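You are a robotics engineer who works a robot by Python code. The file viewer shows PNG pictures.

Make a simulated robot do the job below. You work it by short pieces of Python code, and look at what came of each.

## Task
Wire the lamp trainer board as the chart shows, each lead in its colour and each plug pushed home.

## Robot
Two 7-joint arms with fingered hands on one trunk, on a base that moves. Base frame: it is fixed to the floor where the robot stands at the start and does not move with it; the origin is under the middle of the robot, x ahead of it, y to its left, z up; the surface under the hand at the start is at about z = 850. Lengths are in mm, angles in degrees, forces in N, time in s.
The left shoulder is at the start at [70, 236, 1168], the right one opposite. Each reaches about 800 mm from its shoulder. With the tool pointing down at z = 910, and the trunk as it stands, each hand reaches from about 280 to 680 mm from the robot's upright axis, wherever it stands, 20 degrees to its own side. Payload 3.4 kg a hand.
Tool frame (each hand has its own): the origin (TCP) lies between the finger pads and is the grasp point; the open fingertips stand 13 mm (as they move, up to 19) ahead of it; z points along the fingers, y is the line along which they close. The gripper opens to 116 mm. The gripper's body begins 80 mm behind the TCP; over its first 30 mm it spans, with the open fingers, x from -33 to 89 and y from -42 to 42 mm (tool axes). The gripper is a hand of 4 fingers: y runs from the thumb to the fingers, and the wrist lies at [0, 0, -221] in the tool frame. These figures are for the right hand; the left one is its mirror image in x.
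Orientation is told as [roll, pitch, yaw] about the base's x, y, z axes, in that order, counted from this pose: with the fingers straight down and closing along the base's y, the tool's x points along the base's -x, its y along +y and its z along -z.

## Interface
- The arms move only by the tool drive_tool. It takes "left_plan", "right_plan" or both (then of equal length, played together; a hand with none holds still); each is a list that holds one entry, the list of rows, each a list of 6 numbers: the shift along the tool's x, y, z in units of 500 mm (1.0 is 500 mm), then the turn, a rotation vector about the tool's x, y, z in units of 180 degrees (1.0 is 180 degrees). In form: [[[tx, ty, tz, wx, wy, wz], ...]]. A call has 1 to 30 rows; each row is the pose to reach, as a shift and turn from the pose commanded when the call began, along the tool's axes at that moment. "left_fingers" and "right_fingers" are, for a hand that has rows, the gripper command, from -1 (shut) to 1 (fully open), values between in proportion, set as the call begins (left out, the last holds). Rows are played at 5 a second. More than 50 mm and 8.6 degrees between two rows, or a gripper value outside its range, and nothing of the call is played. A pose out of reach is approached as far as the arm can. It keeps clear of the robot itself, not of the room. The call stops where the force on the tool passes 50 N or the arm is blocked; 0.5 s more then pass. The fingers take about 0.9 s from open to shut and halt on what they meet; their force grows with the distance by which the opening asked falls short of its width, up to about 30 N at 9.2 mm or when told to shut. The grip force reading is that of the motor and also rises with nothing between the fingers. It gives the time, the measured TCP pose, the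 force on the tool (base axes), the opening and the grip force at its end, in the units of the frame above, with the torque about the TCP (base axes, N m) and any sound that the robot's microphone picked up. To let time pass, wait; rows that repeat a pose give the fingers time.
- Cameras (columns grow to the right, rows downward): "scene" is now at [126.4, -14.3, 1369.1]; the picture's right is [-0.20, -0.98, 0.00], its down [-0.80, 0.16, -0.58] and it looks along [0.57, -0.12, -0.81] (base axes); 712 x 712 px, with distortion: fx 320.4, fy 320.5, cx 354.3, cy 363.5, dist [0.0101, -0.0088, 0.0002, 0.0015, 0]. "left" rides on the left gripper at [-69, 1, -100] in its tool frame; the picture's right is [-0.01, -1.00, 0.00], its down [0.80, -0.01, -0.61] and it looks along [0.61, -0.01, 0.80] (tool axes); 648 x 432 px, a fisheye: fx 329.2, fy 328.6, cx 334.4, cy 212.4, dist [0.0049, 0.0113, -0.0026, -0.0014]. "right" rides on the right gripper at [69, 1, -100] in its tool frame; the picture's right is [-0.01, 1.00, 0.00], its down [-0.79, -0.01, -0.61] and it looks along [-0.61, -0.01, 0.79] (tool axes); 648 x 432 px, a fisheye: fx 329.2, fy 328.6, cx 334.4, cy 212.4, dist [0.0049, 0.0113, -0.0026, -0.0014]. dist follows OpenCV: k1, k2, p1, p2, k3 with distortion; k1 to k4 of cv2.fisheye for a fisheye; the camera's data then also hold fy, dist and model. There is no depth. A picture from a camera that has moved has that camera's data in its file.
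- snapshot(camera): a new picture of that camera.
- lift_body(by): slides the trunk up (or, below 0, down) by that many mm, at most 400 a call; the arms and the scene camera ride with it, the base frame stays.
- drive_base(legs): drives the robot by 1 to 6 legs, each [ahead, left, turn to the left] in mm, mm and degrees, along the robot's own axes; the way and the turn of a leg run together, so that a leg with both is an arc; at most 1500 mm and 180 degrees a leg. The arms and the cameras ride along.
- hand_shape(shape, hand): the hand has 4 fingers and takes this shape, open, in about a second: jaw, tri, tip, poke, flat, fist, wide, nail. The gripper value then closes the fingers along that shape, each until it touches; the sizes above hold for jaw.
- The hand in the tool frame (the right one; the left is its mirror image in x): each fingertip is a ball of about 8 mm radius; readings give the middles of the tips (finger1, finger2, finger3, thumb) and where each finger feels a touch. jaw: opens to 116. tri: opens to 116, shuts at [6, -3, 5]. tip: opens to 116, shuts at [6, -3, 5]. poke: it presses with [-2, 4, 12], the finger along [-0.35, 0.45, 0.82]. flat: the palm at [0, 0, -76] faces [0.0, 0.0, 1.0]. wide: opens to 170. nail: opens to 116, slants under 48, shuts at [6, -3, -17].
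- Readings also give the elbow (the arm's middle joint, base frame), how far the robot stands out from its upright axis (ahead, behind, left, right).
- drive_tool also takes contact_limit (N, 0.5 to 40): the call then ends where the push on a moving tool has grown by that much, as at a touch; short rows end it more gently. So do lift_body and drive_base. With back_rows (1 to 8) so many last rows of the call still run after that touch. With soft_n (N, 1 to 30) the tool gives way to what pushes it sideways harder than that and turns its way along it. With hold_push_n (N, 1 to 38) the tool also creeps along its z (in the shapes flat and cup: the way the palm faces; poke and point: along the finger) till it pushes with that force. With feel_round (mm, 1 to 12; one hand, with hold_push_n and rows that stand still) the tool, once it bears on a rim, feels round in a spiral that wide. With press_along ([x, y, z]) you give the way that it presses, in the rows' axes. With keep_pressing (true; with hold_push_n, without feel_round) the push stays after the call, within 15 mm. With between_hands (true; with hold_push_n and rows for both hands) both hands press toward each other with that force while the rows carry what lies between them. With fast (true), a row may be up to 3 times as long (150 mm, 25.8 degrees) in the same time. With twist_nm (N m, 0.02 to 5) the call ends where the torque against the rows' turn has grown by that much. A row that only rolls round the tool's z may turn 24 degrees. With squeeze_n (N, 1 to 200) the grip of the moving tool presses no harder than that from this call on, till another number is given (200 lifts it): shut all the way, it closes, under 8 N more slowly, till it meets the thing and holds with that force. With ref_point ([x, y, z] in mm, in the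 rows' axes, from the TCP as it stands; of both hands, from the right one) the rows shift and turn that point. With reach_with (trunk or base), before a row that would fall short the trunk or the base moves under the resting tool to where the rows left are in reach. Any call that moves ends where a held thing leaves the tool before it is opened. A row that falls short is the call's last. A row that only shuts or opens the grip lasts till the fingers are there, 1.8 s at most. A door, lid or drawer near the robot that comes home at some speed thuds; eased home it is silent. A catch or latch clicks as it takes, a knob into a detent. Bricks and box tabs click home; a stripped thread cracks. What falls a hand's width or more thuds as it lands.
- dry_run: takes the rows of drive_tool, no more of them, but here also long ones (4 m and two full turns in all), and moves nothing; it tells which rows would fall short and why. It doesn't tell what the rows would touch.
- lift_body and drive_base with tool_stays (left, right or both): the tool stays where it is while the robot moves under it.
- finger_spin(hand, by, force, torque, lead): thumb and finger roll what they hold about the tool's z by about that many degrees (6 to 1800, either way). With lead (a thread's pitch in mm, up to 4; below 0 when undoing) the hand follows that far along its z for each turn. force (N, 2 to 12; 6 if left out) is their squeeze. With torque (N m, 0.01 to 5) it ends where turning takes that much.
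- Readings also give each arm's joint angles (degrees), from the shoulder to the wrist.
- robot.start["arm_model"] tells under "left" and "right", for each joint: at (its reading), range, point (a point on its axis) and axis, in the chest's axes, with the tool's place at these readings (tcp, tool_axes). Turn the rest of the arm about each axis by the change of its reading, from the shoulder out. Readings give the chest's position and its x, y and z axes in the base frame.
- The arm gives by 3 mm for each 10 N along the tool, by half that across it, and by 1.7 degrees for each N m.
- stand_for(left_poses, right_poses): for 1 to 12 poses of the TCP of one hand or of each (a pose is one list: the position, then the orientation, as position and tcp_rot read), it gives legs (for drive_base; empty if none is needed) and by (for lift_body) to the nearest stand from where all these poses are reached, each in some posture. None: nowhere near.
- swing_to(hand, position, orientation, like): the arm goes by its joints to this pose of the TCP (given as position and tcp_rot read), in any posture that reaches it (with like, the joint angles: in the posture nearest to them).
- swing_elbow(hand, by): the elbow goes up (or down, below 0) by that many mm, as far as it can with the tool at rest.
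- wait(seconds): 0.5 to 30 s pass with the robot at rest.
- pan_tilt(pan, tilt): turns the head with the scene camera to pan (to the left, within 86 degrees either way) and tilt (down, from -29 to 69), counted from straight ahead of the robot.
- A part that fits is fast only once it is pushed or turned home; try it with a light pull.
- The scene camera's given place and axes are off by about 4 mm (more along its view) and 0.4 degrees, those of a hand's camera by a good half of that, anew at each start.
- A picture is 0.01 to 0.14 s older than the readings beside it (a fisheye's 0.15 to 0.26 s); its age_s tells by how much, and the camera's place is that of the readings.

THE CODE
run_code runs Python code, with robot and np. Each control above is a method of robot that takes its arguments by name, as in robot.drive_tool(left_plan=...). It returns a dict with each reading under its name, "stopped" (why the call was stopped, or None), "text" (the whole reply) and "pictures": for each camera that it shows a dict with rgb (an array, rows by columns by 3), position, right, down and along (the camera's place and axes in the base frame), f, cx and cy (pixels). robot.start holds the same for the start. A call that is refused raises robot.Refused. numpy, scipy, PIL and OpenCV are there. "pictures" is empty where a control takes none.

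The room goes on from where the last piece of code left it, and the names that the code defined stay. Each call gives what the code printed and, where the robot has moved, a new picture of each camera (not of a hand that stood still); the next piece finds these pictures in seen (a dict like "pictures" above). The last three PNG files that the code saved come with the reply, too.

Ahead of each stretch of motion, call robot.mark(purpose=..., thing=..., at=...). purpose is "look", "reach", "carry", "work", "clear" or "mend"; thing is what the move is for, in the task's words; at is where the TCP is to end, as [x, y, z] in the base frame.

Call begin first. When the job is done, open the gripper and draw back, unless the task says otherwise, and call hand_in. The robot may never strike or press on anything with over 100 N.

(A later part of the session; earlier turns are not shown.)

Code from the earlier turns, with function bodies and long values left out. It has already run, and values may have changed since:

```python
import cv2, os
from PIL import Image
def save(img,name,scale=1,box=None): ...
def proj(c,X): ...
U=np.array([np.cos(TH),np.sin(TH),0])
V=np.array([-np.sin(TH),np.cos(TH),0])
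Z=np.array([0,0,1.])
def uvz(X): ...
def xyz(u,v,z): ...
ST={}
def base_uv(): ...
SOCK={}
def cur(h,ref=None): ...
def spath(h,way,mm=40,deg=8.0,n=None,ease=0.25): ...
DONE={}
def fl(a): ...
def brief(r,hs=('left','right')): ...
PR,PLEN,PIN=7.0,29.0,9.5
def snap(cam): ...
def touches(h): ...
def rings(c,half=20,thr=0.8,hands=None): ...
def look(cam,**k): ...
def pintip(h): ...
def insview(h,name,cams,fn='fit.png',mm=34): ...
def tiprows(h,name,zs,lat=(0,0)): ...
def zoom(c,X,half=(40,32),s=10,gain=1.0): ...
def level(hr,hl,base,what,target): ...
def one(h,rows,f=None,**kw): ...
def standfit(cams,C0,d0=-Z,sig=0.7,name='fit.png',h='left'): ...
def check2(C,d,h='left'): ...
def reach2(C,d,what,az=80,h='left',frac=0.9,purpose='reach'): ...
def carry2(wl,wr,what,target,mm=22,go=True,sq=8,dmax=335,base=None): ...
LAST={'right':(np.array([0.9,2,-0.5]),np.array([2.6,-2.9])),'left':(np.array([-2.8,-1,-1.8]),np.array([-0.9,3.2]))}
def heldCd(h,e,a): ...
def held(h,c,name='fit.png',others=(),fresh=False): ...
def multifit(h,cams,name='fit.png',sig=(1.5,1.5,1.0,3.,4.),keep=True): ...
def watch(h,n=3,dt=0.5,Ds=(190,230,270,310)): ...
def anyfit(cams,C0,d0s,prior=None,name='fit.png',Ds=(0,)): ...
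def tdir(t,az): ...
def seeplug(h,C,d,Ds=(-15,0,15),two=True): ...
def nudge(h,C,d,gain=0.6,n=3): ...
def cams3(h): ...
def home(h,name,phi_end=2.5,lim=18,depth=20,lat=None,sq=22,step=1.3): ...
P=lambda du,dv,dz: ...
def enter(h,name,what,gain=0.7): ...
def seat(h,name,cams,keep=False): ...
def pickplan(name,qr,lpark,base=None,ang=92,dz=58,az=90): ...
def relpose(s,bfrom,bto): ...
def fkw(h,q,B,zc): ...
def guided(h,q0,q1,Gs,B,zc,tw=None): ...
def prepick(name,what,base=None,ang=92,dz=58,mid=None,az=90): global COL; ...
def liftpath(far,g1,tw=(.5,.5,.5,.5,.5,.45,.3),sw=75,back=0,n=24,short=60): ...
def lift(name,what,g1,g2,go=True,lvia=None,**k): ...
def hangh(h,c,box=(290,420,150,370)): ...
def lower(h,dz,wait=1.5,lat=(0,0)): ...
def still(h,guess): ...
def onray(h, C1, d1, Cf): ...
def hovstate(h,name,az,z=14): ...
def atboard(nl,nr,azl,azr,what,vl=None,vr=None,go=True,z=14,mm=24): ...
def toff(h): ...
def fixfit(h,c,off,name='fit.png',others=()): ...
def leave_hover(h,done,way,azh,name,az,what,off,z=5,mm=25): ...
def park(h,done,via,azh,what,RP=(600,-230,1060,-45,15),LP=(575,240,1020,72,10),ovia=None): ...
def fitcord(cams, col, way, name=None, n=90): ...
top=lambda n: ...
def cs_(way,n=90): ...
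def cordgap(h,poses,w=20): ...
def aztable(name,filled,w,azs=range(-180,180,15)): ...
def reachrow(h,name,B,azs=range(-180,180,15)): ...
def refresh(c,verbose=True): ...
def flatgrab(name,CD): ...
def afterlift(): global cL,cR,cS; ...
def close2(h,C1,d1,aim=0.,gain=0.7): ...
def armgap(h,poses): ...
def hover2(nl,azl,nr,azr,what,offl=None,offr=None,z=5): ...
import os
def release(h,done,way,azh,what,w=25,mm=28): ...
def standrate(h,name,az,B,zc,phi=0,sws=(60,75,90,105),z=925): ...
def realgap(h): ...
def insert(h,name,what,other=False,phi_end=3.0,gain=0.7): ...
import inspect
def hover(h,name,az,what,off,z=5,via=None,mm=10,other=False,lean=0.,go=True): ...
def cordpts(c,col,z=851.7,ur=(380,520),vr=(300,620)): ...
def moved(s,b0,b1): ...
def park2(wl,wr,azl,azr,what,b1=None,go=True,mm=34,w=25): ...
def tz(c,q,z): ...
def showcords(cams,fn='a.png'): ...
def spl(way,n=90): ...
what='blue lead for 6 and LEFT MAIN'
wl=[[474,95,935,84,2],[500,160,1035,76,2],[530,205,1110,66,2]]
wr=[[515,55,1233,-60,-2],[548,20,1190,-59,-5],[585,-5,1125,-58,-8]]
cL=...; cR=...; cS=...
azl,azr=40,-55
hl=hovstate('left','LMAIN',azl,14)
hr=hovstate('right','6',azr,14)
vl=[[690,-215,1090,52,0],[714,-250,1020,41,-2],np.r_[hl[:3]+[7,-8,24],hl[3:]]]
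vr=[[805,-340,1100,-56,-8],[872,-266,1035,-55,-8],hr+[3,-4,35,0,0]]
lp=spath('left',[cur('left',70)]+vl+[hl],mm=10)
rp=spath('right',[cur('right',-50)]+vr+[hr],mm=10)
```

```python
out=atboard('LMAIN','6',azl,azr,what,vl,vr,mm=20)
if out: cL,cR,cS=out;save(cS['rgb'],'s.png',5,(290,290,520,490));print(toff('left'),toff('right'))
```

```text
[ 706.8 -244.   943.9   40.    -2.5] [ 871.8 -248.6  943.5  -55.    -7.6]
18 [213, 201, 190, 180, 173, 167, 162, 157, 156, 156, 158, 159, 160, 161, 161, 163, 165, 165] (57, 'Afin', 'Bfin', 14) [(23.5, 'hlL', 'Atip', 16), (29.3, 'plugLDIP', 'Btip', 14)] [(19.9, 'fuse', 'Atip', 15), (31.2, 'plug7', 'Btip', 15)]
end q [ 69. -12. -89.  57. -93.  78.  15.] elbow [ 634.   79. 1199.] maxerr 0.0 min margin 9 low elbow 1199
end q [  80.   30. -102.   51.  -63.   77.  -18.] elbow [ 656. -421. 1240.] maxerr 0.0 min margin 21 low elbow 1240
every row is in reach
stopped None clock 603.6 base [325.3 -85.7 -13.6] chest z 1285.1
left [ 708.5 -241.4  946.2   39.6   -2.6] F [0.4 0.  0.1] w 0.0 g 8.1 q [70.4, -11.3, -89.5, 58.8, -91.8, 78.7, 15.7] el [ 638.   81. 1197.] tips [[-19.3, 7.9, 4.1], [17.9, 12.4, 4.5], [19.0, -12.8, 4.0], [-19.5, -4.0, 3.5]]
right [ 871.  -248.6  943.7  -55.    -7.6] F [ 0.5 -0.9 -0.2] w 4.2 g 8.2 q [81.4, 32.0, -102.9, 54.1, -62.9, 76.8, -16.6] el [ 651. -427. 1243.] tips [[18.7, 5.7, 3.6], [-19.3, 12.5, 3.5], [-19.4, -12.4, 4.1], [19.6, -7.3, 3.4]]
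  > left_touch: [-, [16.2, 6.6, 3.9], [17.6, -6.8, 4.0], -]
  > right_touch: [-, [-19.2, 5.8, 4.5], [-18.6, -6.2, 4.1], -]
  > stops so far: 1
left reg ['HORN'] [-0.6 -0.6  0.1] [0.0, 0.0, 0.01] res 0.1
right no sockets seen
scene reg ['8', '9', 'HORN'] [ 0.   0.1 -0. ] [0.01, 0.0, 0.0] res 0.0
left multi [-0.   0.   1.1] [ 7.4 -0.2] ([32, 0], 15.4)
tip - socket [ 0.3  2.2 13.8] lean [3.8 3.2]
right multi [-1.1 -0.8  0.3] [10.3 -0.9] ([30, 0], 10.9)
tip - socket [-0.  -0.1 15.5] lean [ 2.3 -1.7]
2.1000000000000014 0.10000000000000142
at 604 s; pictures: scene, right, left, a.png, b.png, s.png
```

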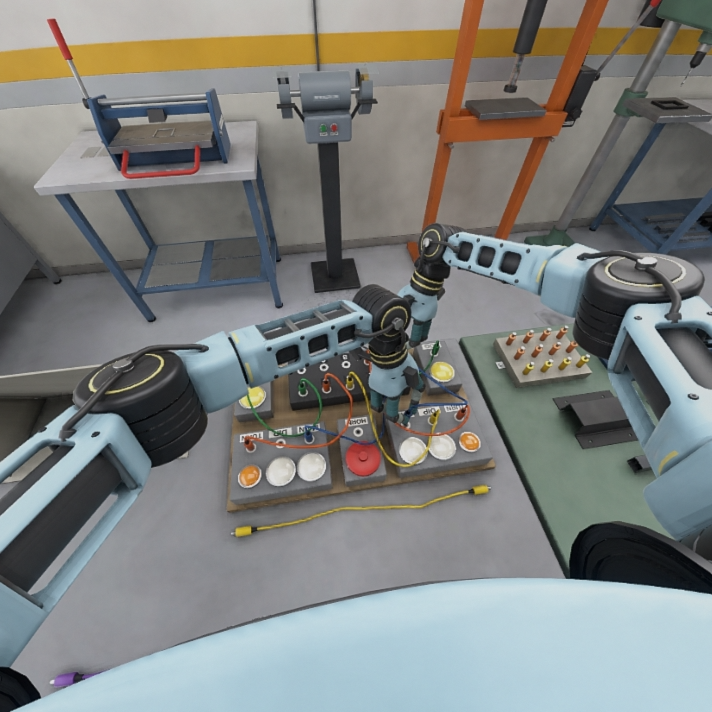

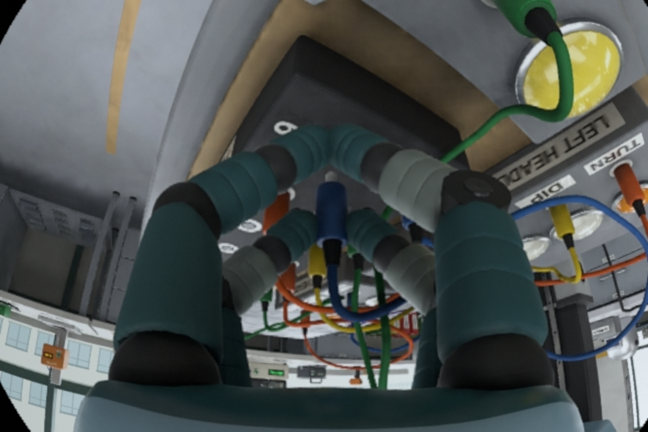

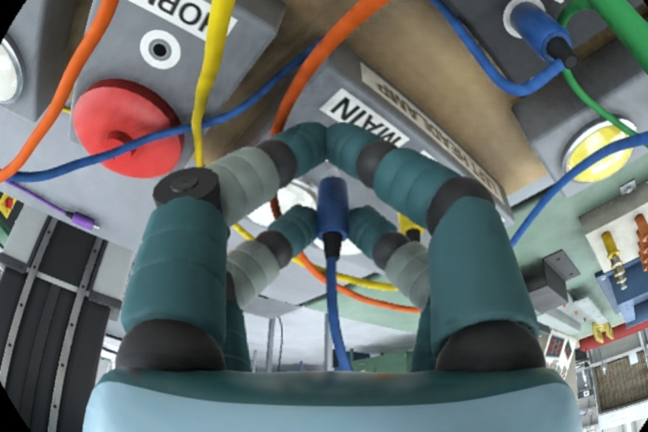

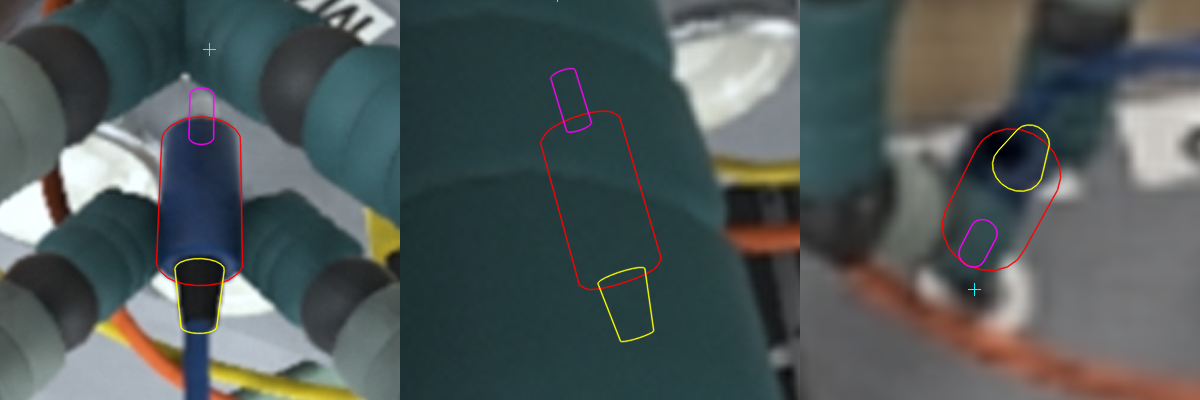

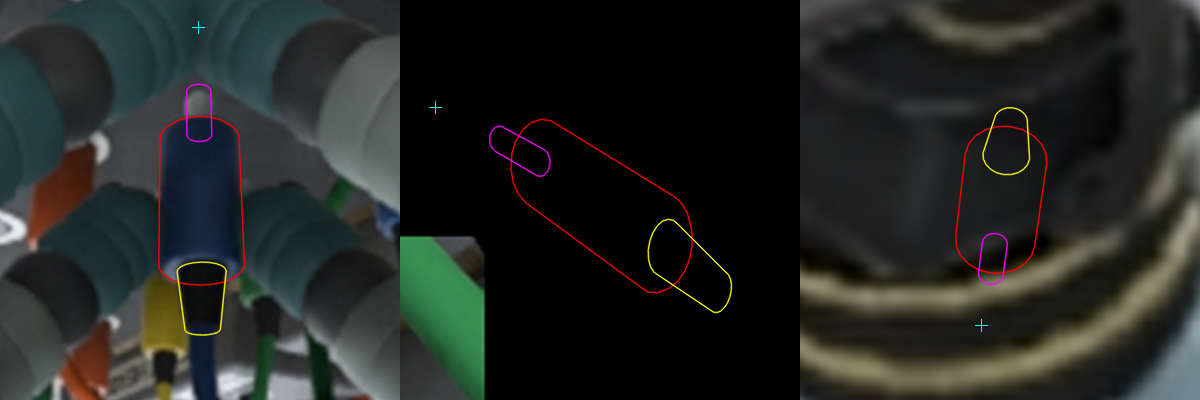

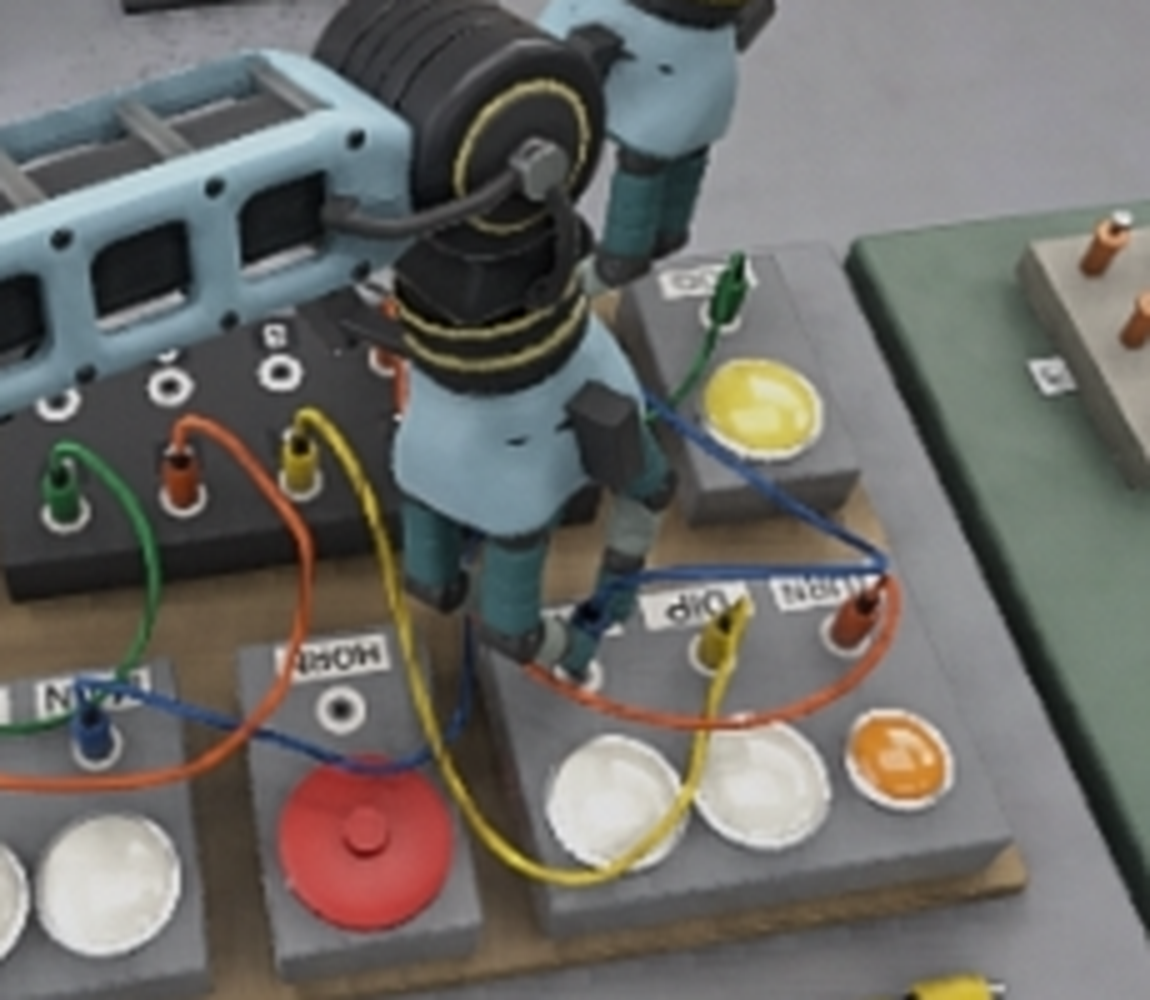

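```python
keep=LAST['left'];ims=[]
for off in (0.5,1.8,3.0):
    LAST['left']=keep;fixfit('left',cL,off,None);insview('left','LMAIN',[cL,cS],fn='t.png',mm=28);ims.append(np.array(Image.open('t.png')))
LAST['left']=keep;Image.fromarray(np.vstack(ims)).save('a.png');print(ST['left_fingertips'],touches('left'))
```

```text
left fixed-depth fit [0.5 0.  0.7] [ 7.  -0.1] ([32], 15.1)
tip - socket [ 0.5  2.4 14.1] lean [3.5 3. ]
left fixed-depth fit [ 1.8  0.  -0.3] [ 5.8 -0.1] ([32], 17.4)
tip - socket [ 1.   2.9 15. ] lean [2.6 2.2]
left fixed-depth fit [ 3.   0.  -1.3] [ 4.7 -0.1] ([32], 21.4)
tip - socket [ 1.5  3.3 15.9] lean [1.7 1.6]
[[-19.3, 7.9, 4.1], [17.9, 12.4, 4.5], [19.0, -12.8, 4.0], [-19.5, -4.0, 3.5]] [None, array([16.2,  6.6,  3.9]), array([17.6, -6.8,  4. ]), None]
at 604 s; pictures: t.png, a.png
```

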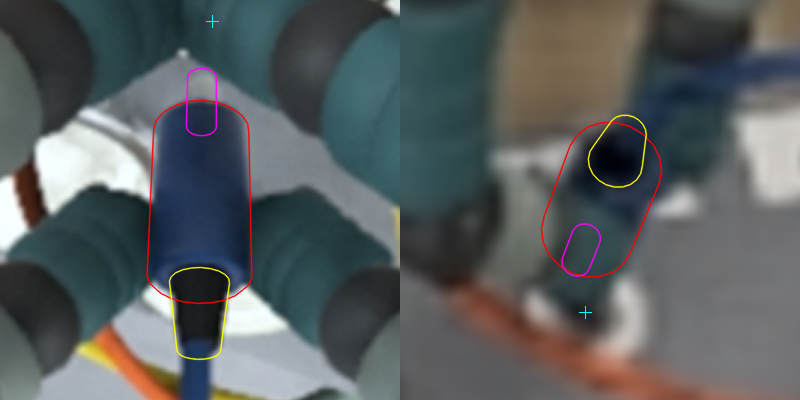

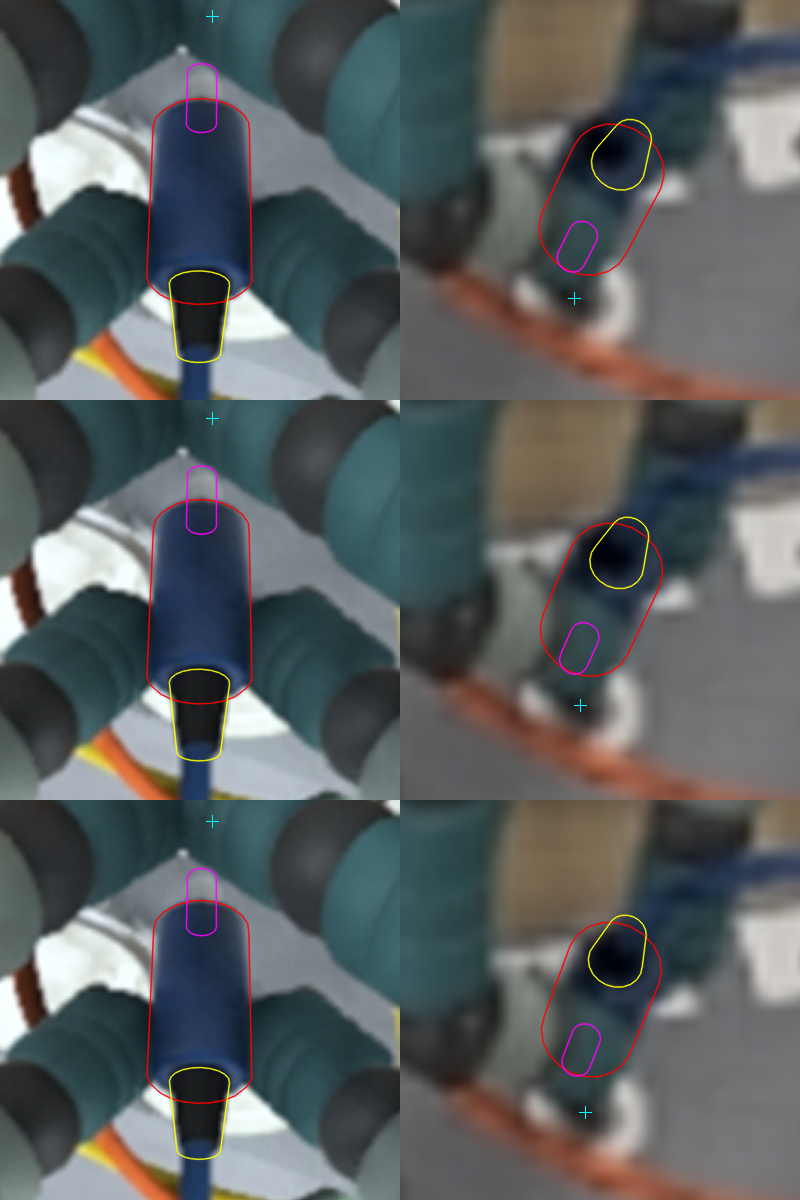

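```python
fixfit('left',cL,2.4,None);fixfit('right',cR,0.0,None)
cL,cR,cS=hover2('LMAIN',azl,'6',azr,what,offl=2.4,offr=0.0)
```

```text
left fixed-depth fit [ 2.4  0.  -0.8] [ 5.3 -0.1] ([32], 18.9)
right fixed-depth fit [-0.  -0.7 -0.6] [ 9.1 -1. ] ([30], 12.1)
[(12.3, 'hlL', 'Atip', 2), (24.6, 'lamp-242', 'Btip', 4)] [(9.5, 'fuse', 'Atip', 4), (25.9, 'plugLFOG', 'Afin', 4)] (62, 'Afin', 'Bfin', 0)
None 1.6499999999999986 0.4499999999999993
left reg ['HORN'] [-2.3 -0.1  0.6] [0.02, 0.0, 0.02] res 0.1
right no sockets seen
left fixed-depth fit [ 2.4  0.  -0.8] [4.7 0.1] ([32], 26.3)
tip - socket [-1.4 -1.1  4.3] lean [-0.7 -0.5]
right fixed-depth fit [-0.  -0.7 -0.6] [ 8.8 -1. ] ([29], 8.6)
tip - socket [-0.6 -0.2  4. ] lean [-0.3  0.1]
at 605 s; pictures: scene, right, left, a.png, b.png
```

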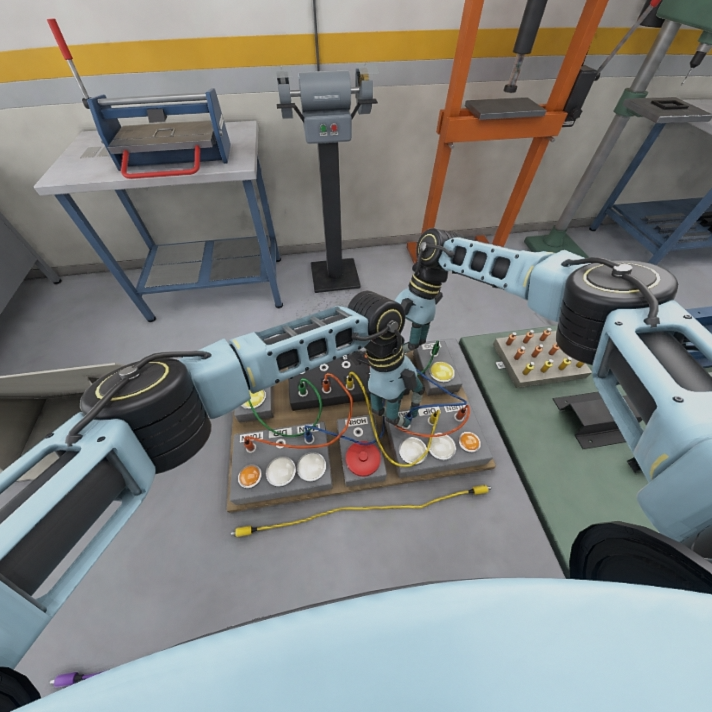

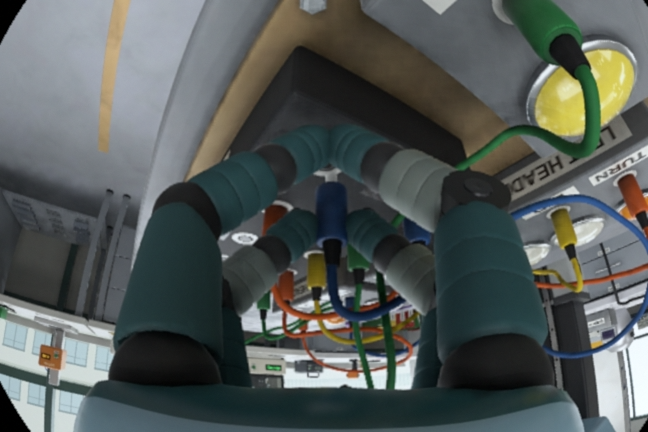

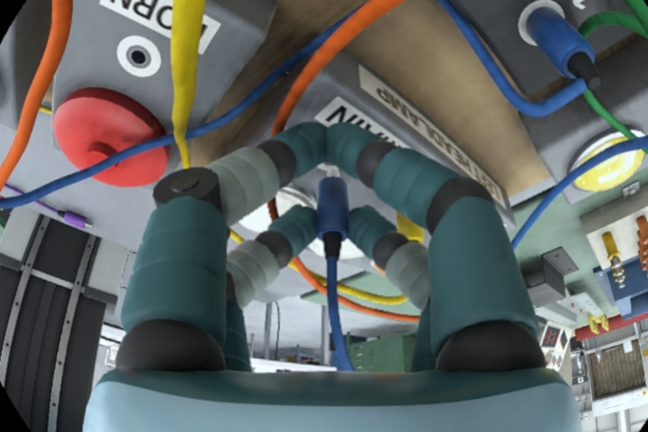

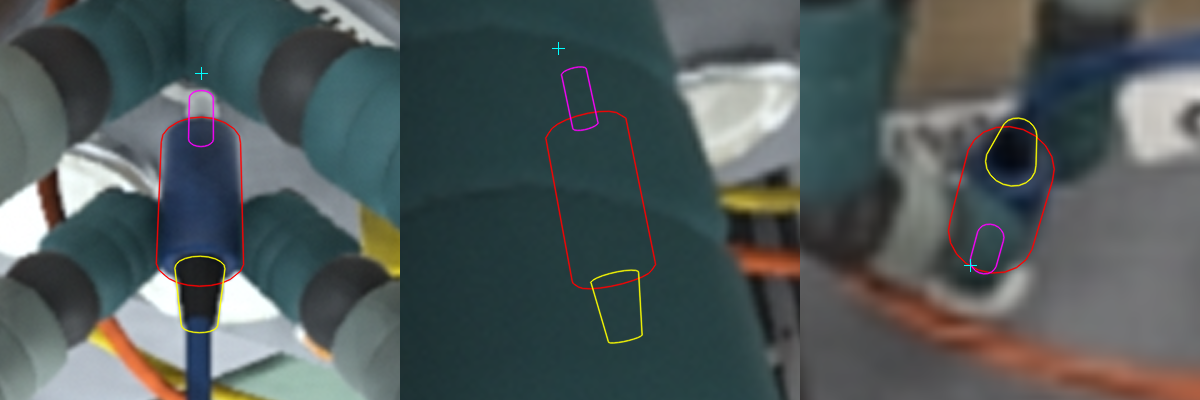

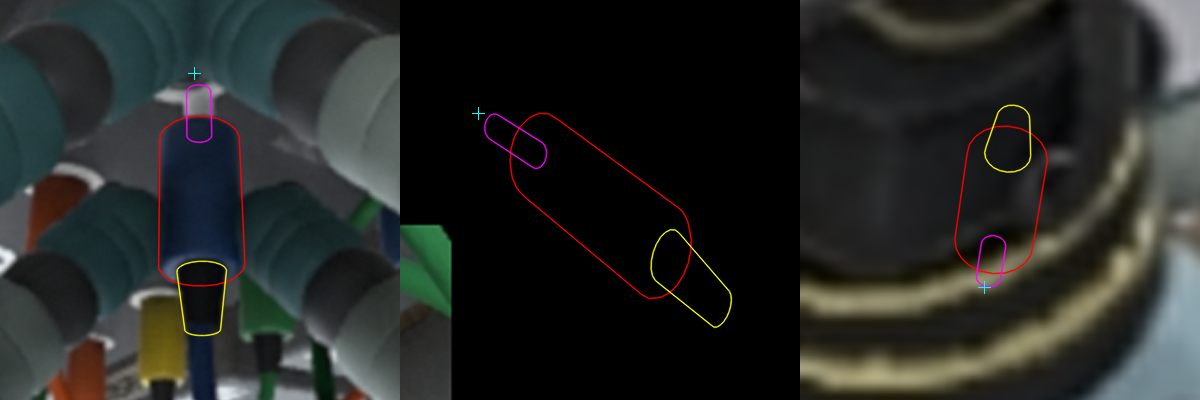

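```python
what='blue lead, plug for LEFT MAIN'
c=enter('left','LMAIN',what,0.7);os.replace('a.png','b.png');lat,e=seat('left','LMAIN',[c]);print(toff('left'))
```

```text
stopped stopped in row 8 (left hand): the force on the tool changed by as much as was asked; the commanded pose now lies on the row's line, as far along as the tool got clock 607.2 base [325.3 -85.7 -13.6] chest z 1285.1
left [ 706.3 -244.3  926.    40.2   -5.6] F [-0.3 -0.3  0.9] w 0.0 g 8.1 q [67.6, -11.4, -89.3, 55.4, -90.9, 76.6, 12.2] el [ 631.   82. 1187.] tips [[-19.3, 7.9, 4.1], [19.1, 11.5, 4.2], [19.4, -12.2, 4.4], [-19.5, -4.0, 3.5]]
  > left_touch: [-, [17.8, 7.3, 3.8], [18.2, -7.5, 4.7], -]
  > right_touch: [-, [-19.4, 5.7, 3.8], [-19.1, -7.6, 3.9], -]
  > stops so far: 1
  > stopped in row 8 (left hand): the force on the tool changed by as much as was asked; the commanded pose now lies on the row's line, as far along as the tool got
left reg ['HORN'] [ 0.3 -0.9 -0.2] [-0.01, 0.0, -0.0] res 0.1
tip - socket [-0.1  0.2 -1.8]
left multi [0.5 0.1 0.3] [ 8.5 -1.5] ([32], 19.0)
hold point to axis [1.4 0.7 0. ] tip [ 0.3 -0.4 -2.7]
1.0
at 607 s; pictures: scene, left, b.png, fit.png
```

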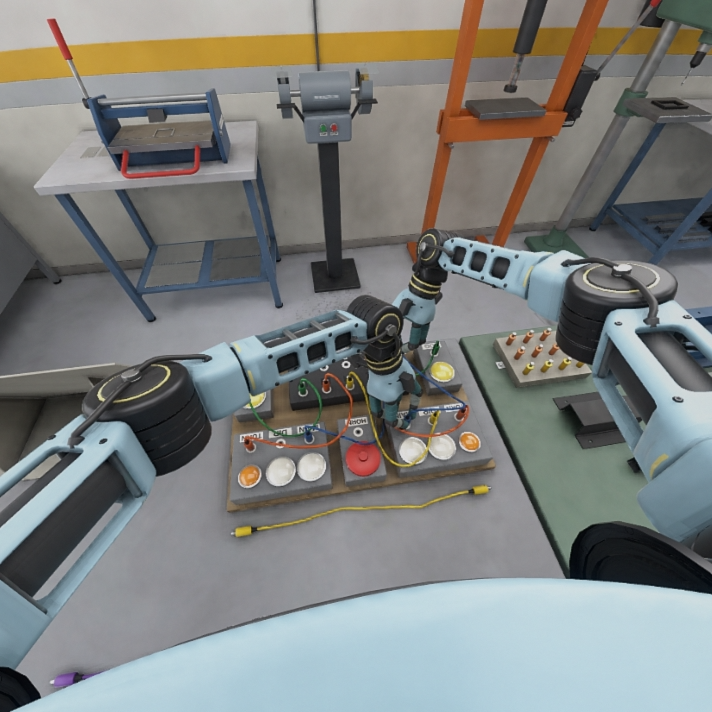

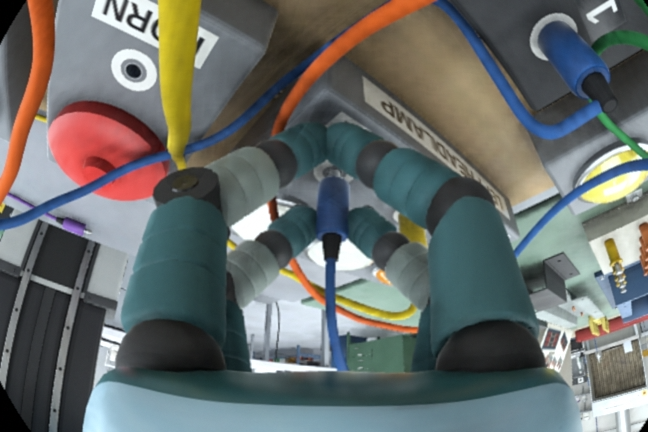

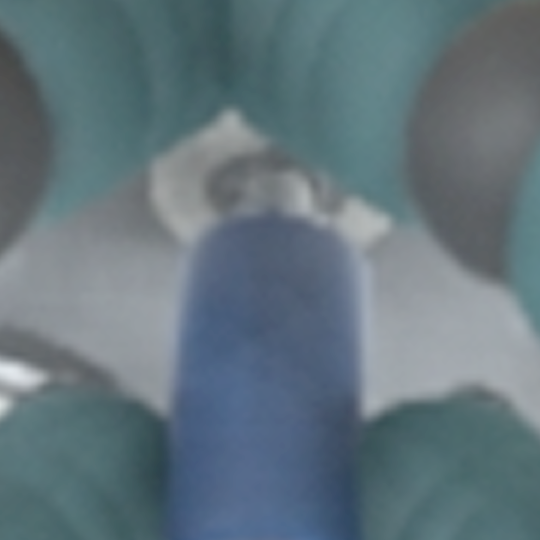

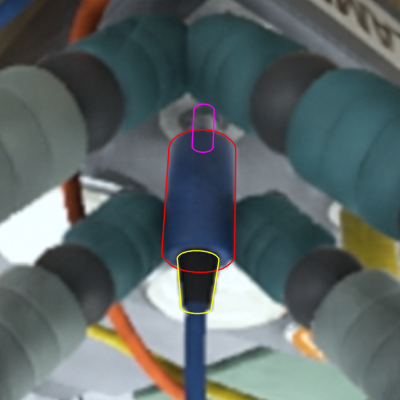

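```python
ok=home('left','LMAIN',phi_end=3,lat=lat*0.6,depth=21);print('snap',ok)
cR=look('right');print(toff('right'));fixfit('right',cR,0.0,None);e=insview('right','6',[cR],fn='c.png')
```

```text
stopped stopped in row 15 (left hand): the force on the tool changed by as much as was asked; the commanded pose now lies on the row's line, as far along as the tool got clock 610.7 base [325.3 -85.7 -13.6] chest z 1285.3
left [ 708.7 -244.2  917.9   40.1    2.5] F [-4.1 -0.3  3.7] w 0.4 g 22.8 q [69.7, -13.7, -93.4, 57.2, -95.7, 76.2, 18.2] el [ 631.   72. 1192.] tips [[-18.1, 6.5, 3.8], [18.7, 11.4, 4.0], [18.5, -10.7, 4.0], [-18.9, -2.7, 3.1]]
  > left_touch: [-, [18.0, 7.1, 3.8], [18.6, -6.7, 3.6], -]
  > right_touch: [-, [-18.5, 5.7, 3.5], [-19.8, -7.4, 3.9], -]
  > heard: snap
  > stops so far: 1
  > stopped in row 15 (left hand): the force on the tool changed by as much as was asked; the commanded pose now lies on the row's line, as far along as the tool got
left reg ['HORN'] [-0.6 -0.6  0.1] [0.0, 0.0, 0.01] res 0.1
G over face 19.44265700913843
snap True
right no sockets seen
-0.14999999999999858
right fixed-depth fit [-0.  -0.7 -0.6] [ 8.9 -1. ] ([29], 7.8)
tip - socket [-0.7 -0.1  4.3] lean [-0.2 -0. ]
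at 611 s; pictures: scene, left, a.png, c.png
```

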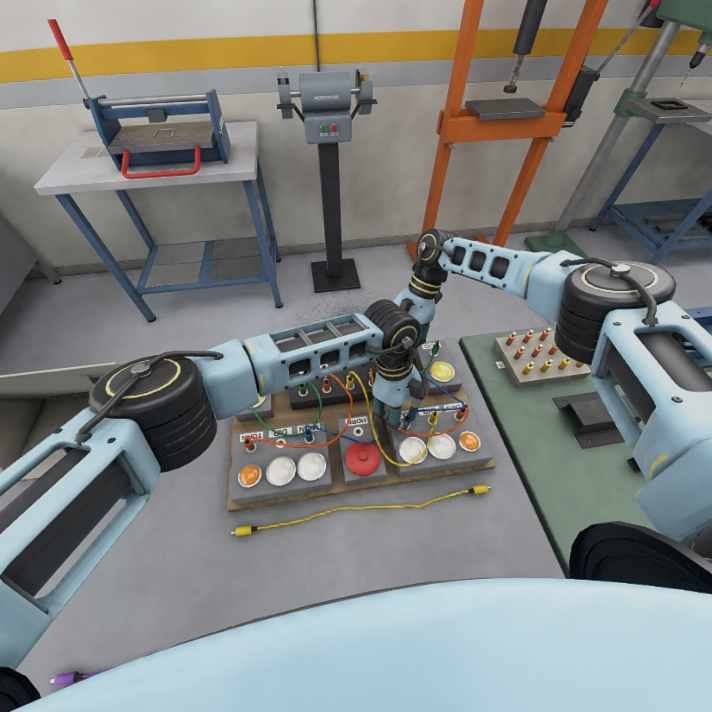

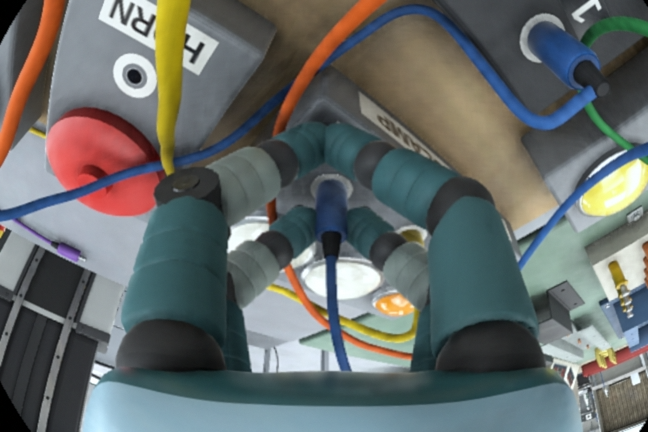

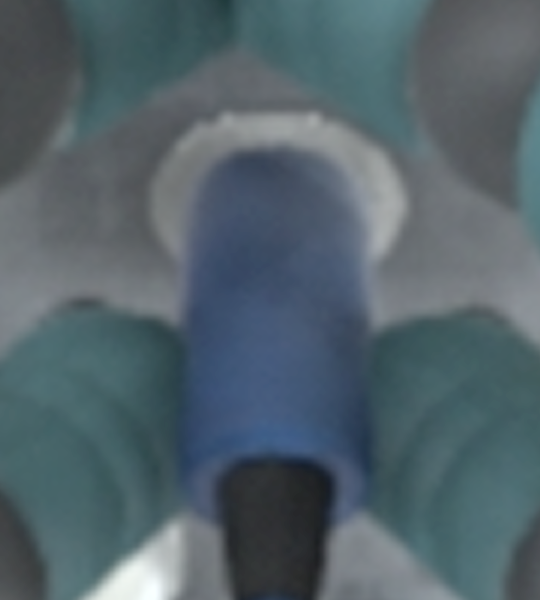

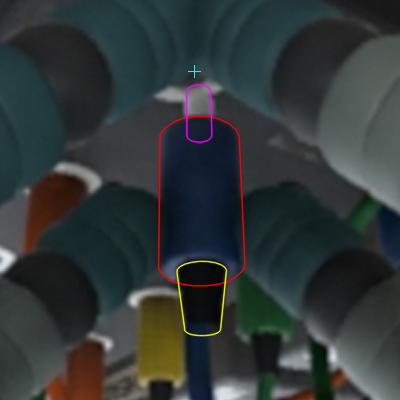

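```python
DONE['LMAIN']='b'
def shifted(h,c,duv):
    dx=xyz(*duv);c2=dict(c);c2['position']=c['position']+dx;ST[h+'_position']=fl(np.array(ST[h+'_position'])+dx);return c2
def ringview(c,names,r=9.5,s=6,half=26):
    ims=[]
    for n in names:
        S_=xyz(*SOCK[n]);q0=proj(c,S_)[0];M=np.array([[s,0,half*s-q0[0]*s],[0,s,half*s-q0[1]*s]]);im=cv2.warpAffine(c['rgb'],M,(2*half*s,2*half*s),flags=cv2.INTER_CUBIC)
        im=np.clip((im/255.)**0.7*255,0,255).astype(np.uint8)
        a=np.linspace(0,2*np.pi,40);q=(proj(c,S_+r*(np.outer(np.cos(a),U)+np.outer(np.sin(a),V)))-q0)*s+half*s
        for x,y in q: cv2.circle(im,(int(round(x)),int(round(y))),1,(255,0,255),-1)
        ims.append(im)
    return np.hstack(ims)
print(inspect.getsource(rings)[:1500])
c0=snap('right');names=['6','7','8','LFOG','LTURN'];a=ringview(c0,names);c1=shifted('right',c0,(-2.8,0.2,0));Image.fromarray(np.vstack([a,ringview(c1,names)])).save('a.png')
```

```text
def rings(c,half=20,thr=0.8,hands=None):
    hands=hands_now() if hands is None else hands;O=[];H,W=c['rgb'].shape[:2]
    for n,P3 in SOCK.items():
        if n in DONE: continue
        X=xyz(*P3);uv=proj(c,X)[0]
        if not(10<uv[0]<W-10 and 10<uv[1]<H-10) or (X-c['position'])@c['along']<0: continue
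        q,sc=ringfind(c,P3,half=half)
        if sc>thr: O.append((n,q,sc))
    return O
at 611 s; pictures: a.png
```

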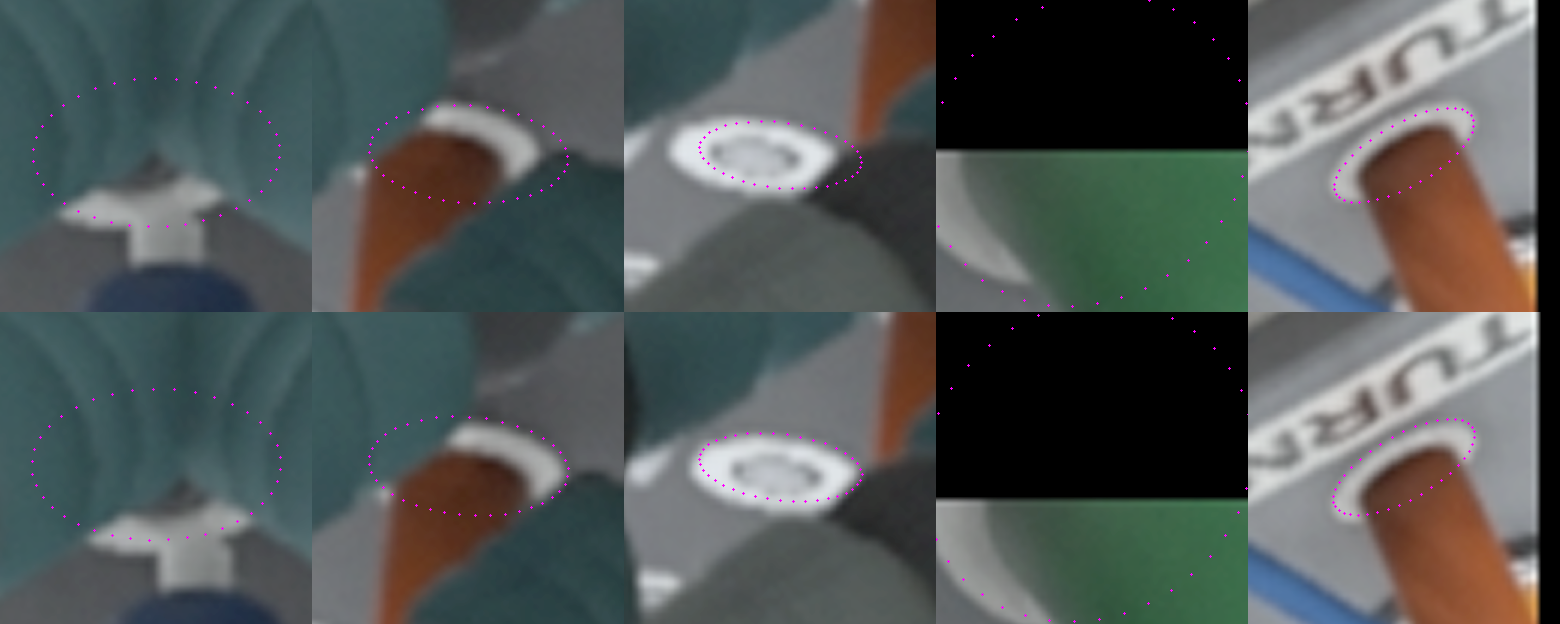

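```python
what='blue lead, plug for socket 6';COR=(-3.1,0.2,0.7)
cR=shifted('right',snap('right'),COR);fixfit('right',cR,0.0,None);print(uvz(pintip('right')[0]-xyz(*SOCK['6'])))
robot.mark(purpose='work',thing=what,at=fl(tiprows('right','6',[-PIN])[0][0]))
e=uvz(pintip('right')[0]-xyz(*SOCK['6']))
r=one('right',tiprows('right','6',[4.2,3.2,2,1,0,-1,-2,-3,-4,-5],lat=e[:2]*0.15),contact_limit=4);brief(r,['right'])
cR=shifted('right',snap('right'),COR);print('tip - socket',uvz(pintip('right')[0]-xyz(*SOCK['6'])))
Image.fromarray(zoom(cR,xyz(*SOCK['6'])+Z*8,(45,45),6,1.6)).save('b.png');lat,e=seat('right','6',[cR]);print(toff('right'));Image.fromarray(ringview(cR,names,r=10)).save('a.png')
```

```text
right fixed-depth fit [-0.  -0.7 -0.6] [ 9.  -0.9] ([29], 8.3)
[-3.9  0.1  5. ]
stopped stopped in row 10 (right hand): the force on the tool changed by as much as was asked; the commanded pose now lies on the row's line, as far along as the tool got clock 613.5 base [325.3 -85.7 -13.6] chest z 1285.5
right [ 874.8 -249.4  925.8  -54.6   -8.9] F [-0.7  0.2  1. ] w 4.3 g 8.1 q [78.1, 26.6, -102.1, 43.4, -61.5, 79.1, -21.9] el [ 660. -405. 1229.] tips [[18.7, 5.7, 3.6], [-19.3, 12.5, 3.5], [-19.4, -12.4, 4.1], [19.6, -7.3, 3.4]]
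  > left_touch: [-, [19.3, 7.2, 3.7], [17.9, -7.2, 4.1], -]
  > right_touch: [-, [-19.7, 5.6, 4.5], [-19.2, -7.1, 4.3], -]
  > stops so far: 1
  > stopped in row 10 (right hand): the force on the tool changed by as much as was asked; the commanded pose now lies on the row's line, as far along as the tool got
tip - socket [ 0.8 -0.1 -2.3]
right multi [-0.4 -0.7 -0.7] [7.  0.3] ([32], 9.1)
hold point to axis [-0.7 -0.3  0. ] tip [-0.5  0.8 -2.2]
-0.4499999999999993
at 613 s; pictures: scene, right, b.png, fit.png, a.png
```

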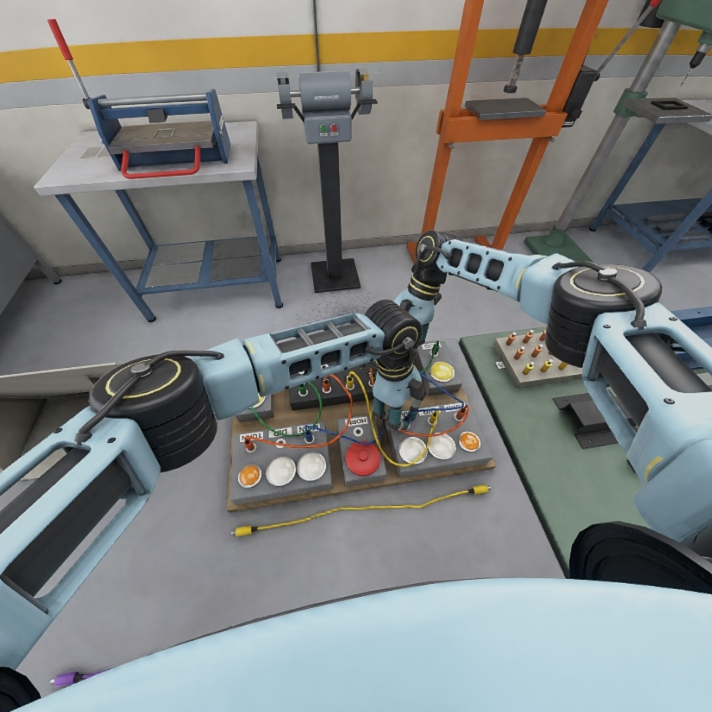

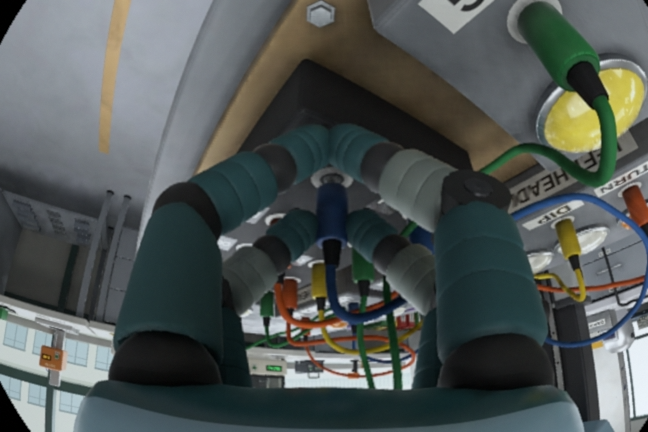

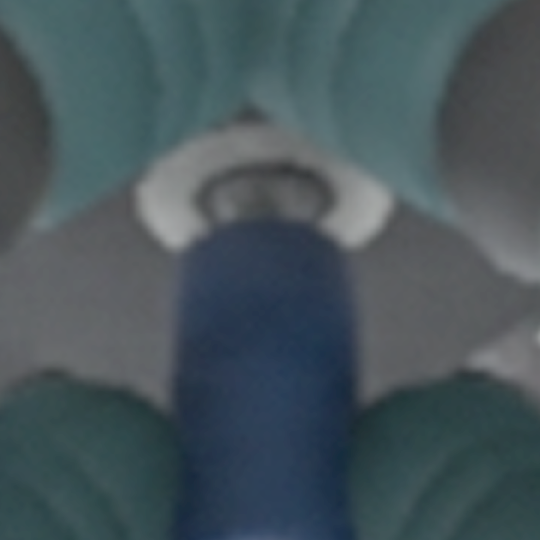

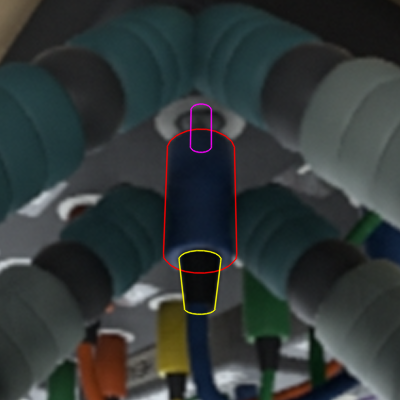

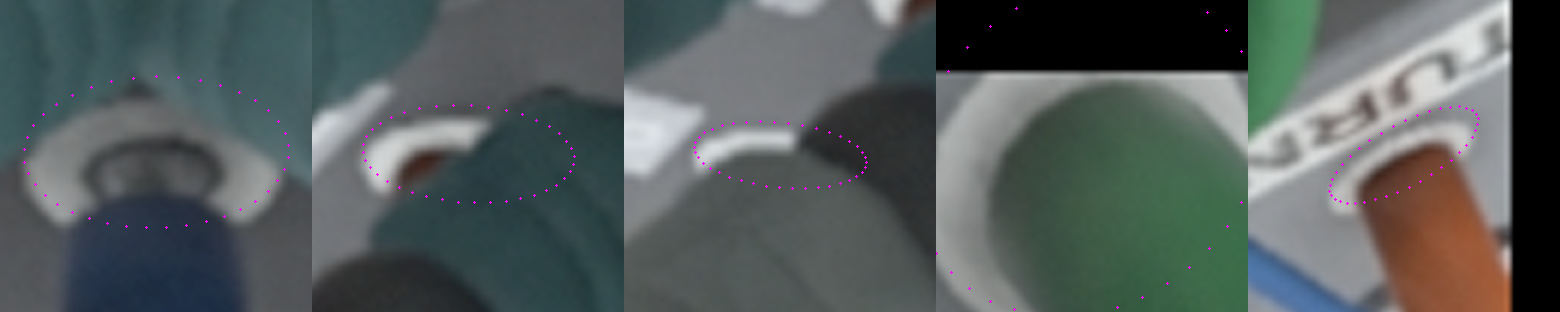

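```python
ok=home('right','6',phi_end=3,lat=lat*0.5,depth=21);print('snap',ok)
```

```text
stopped stopped in row 15 (right hand): the force on the tool changed by as much as was asked; the commanded pose now lies on the row's line, as far along as the tool got clock 617.0 base [325.2 -85.8 -13.6] chest z 1284.5
right [ 874.1 -247.9  918.6  -54.6    2.6] F [-3.3  2.3  5.2] w 4.7 g 22.4 q [82.6, 30.2, -107.5, 58.9, -71.5, 71.0, -8.8] el [ 654. -421. 1245.] tips [[19.7, 3.8, 2.3], [-18.9, 11.5, 3.7], [-19.4, -12.3, 3.7], [18.7, -4.9, 1.9]]
  > left_touch: [-, [17.7, 7.3, 4.7], [17.7, -7.2, 3.1], -]
  > right_touch: [-, [-19.4, 6.8, 3.4], [-19.6, -6.8, 4.0], -]
  > heard: snap
  > stops so far: 1
  > stopped in row 15 (right hand): the force on the tool changed by as much as was asked; the commanded pose now lies on the row's line, as far along as the tool got
right no sockets seen
G over face 17.713048122061537
snap True
at 617 s; pictures: scene, right, a.png
```

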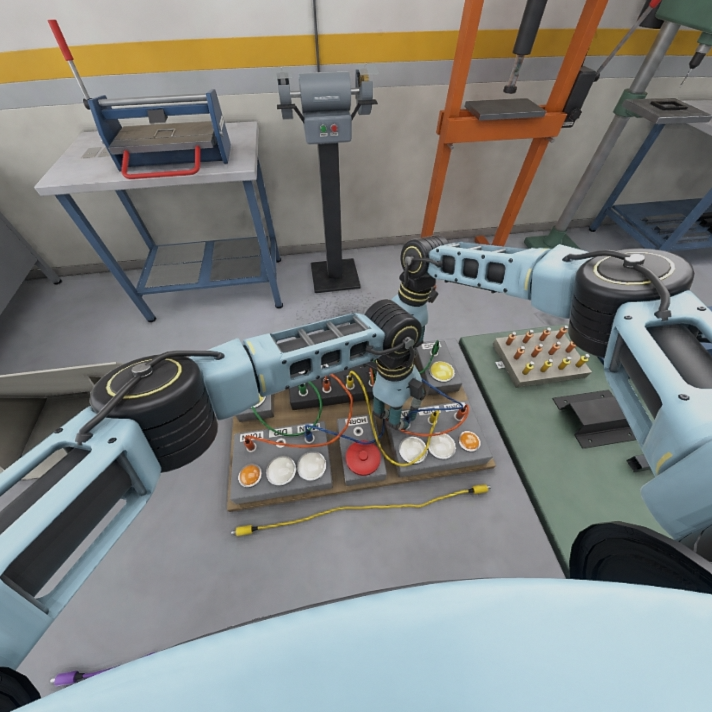

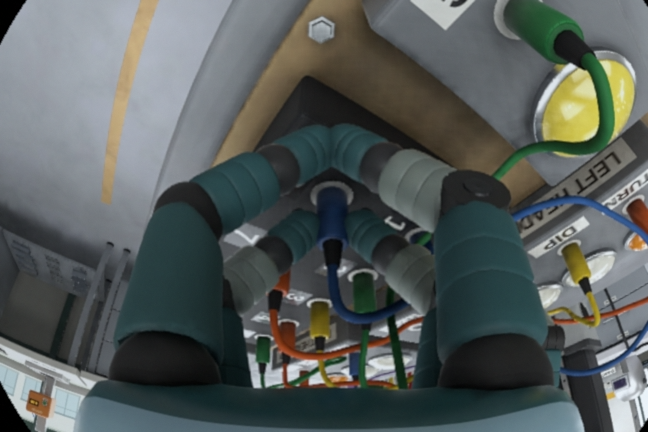

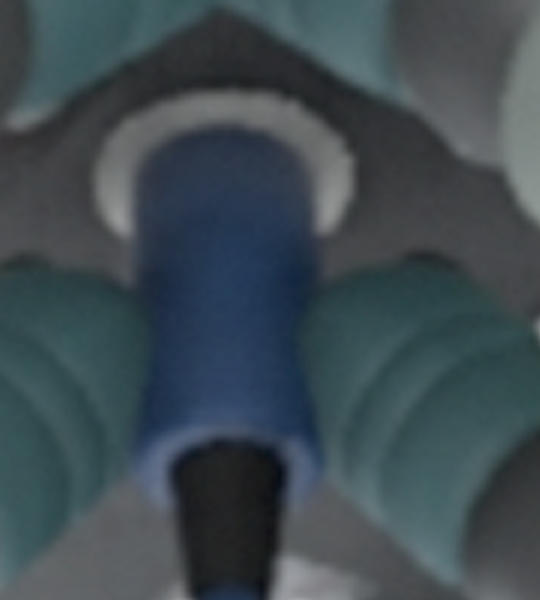

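```python
DONE['6']='b'
wl=[[726,-234,1005,40,2],[705,-150,1075,55,2],[672,50,1045,84,2],[640,225,990,78,4]]
wr=[[890,-276,1010,-55,3],[800,-325,1090,-50,8],[665,-275,1080,-44,15]]
park2(wl,wr,40,-55,what,b1=(184,101,-16),go=False,mm=32)
b0=np.array(base_uv());b1=np.array([184,101,-16.]);lpk=moved(wl[-1],b0,b1)-[b1[0]-b0[0],b1[1]-b0[1],0,0,0]
pickplan('p_L',park2.q,lpk)
```

```text
22 [(15.0, 'plugLMAIN', 'Btip', 0), (31.9, 'horn', 'Atip', 0), (33.0, 'plug1', 'Afin', 0)] [(11.1, 'plug6', 'Btip', 0), (24.7, 'fogL', 'Atip', 0), (27.2, 'plugLFOG', 'Afin', 0)] (58, 'Afin', 'Bfin', 0) 94 every row is in reach
end q [ 68.  92. -84. 127. -89.  73.  19.] elbow [ 393.  428. 1281.] maxerr 0.0 min margin 9 low elbow 1195
end q [ 110.   68. -106.  135.  -83.   87.   22.] elbow [ 537. -558. 1320.] maxerr 0.0 min margin 9 low elbow 1244
{'y3': (20, 'Atip'), 'b1': (48, 'Atip'), 'g2': (22, 'Aprox'), 'o4': (29, 'Afin'), 'o7': (-3, 'Btip'), 'g5': (65, 'Atip')} {'y3': (112, 'Atip'), 'b1': (59, 'Btip'), 'g2': (34, 'Bfin'), 'o4': (149, 'Btip'), 'o7': (58, 'Btip'), 'g5': (201, 'Btip')}
left on the drive [511.5 398.3 990.   75.6   4. ] [(66.0, 'chart', 'palm', 0), (125.2, 'table', 'Atip', 0)]
right on the drive [ 515.5 -102.3 1080.   -46.4   15. ] [(127.2, 'plugLDIP', 'Atip', 0), (129.5, 'plugLMAIN', 'Atip', 3)]
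NOT MOVED
p_L (np.float64(184.30465483810121), np.float64(101.14708815914042)) q [  66.   11. -128.  105.  -69.  -26. -141.] 19 [ 498. -164. 1159.] [(48.5, 'p_L', 'Btip', 20), (54.1, 'table', 'Btip', 18), (94.5, 'hlR', 'Afin', 11), (97.5, 'yB_L', 'Bfin', 12)] (106, 'Btip', 'Atip', 20) [(125.2, 'table', 'Atip', 0), (152.2, 'p_L', 'Btip', 0)] at plug [(104.5, 'yB_L', 'wrist', 0), (138.8, 'plate', 'wrist', 0), (138.9, 'hlR', 'wrist', 0), (148.8, 'p_R', 'wrist', 0)]
at 617 s; pictures: scene
```

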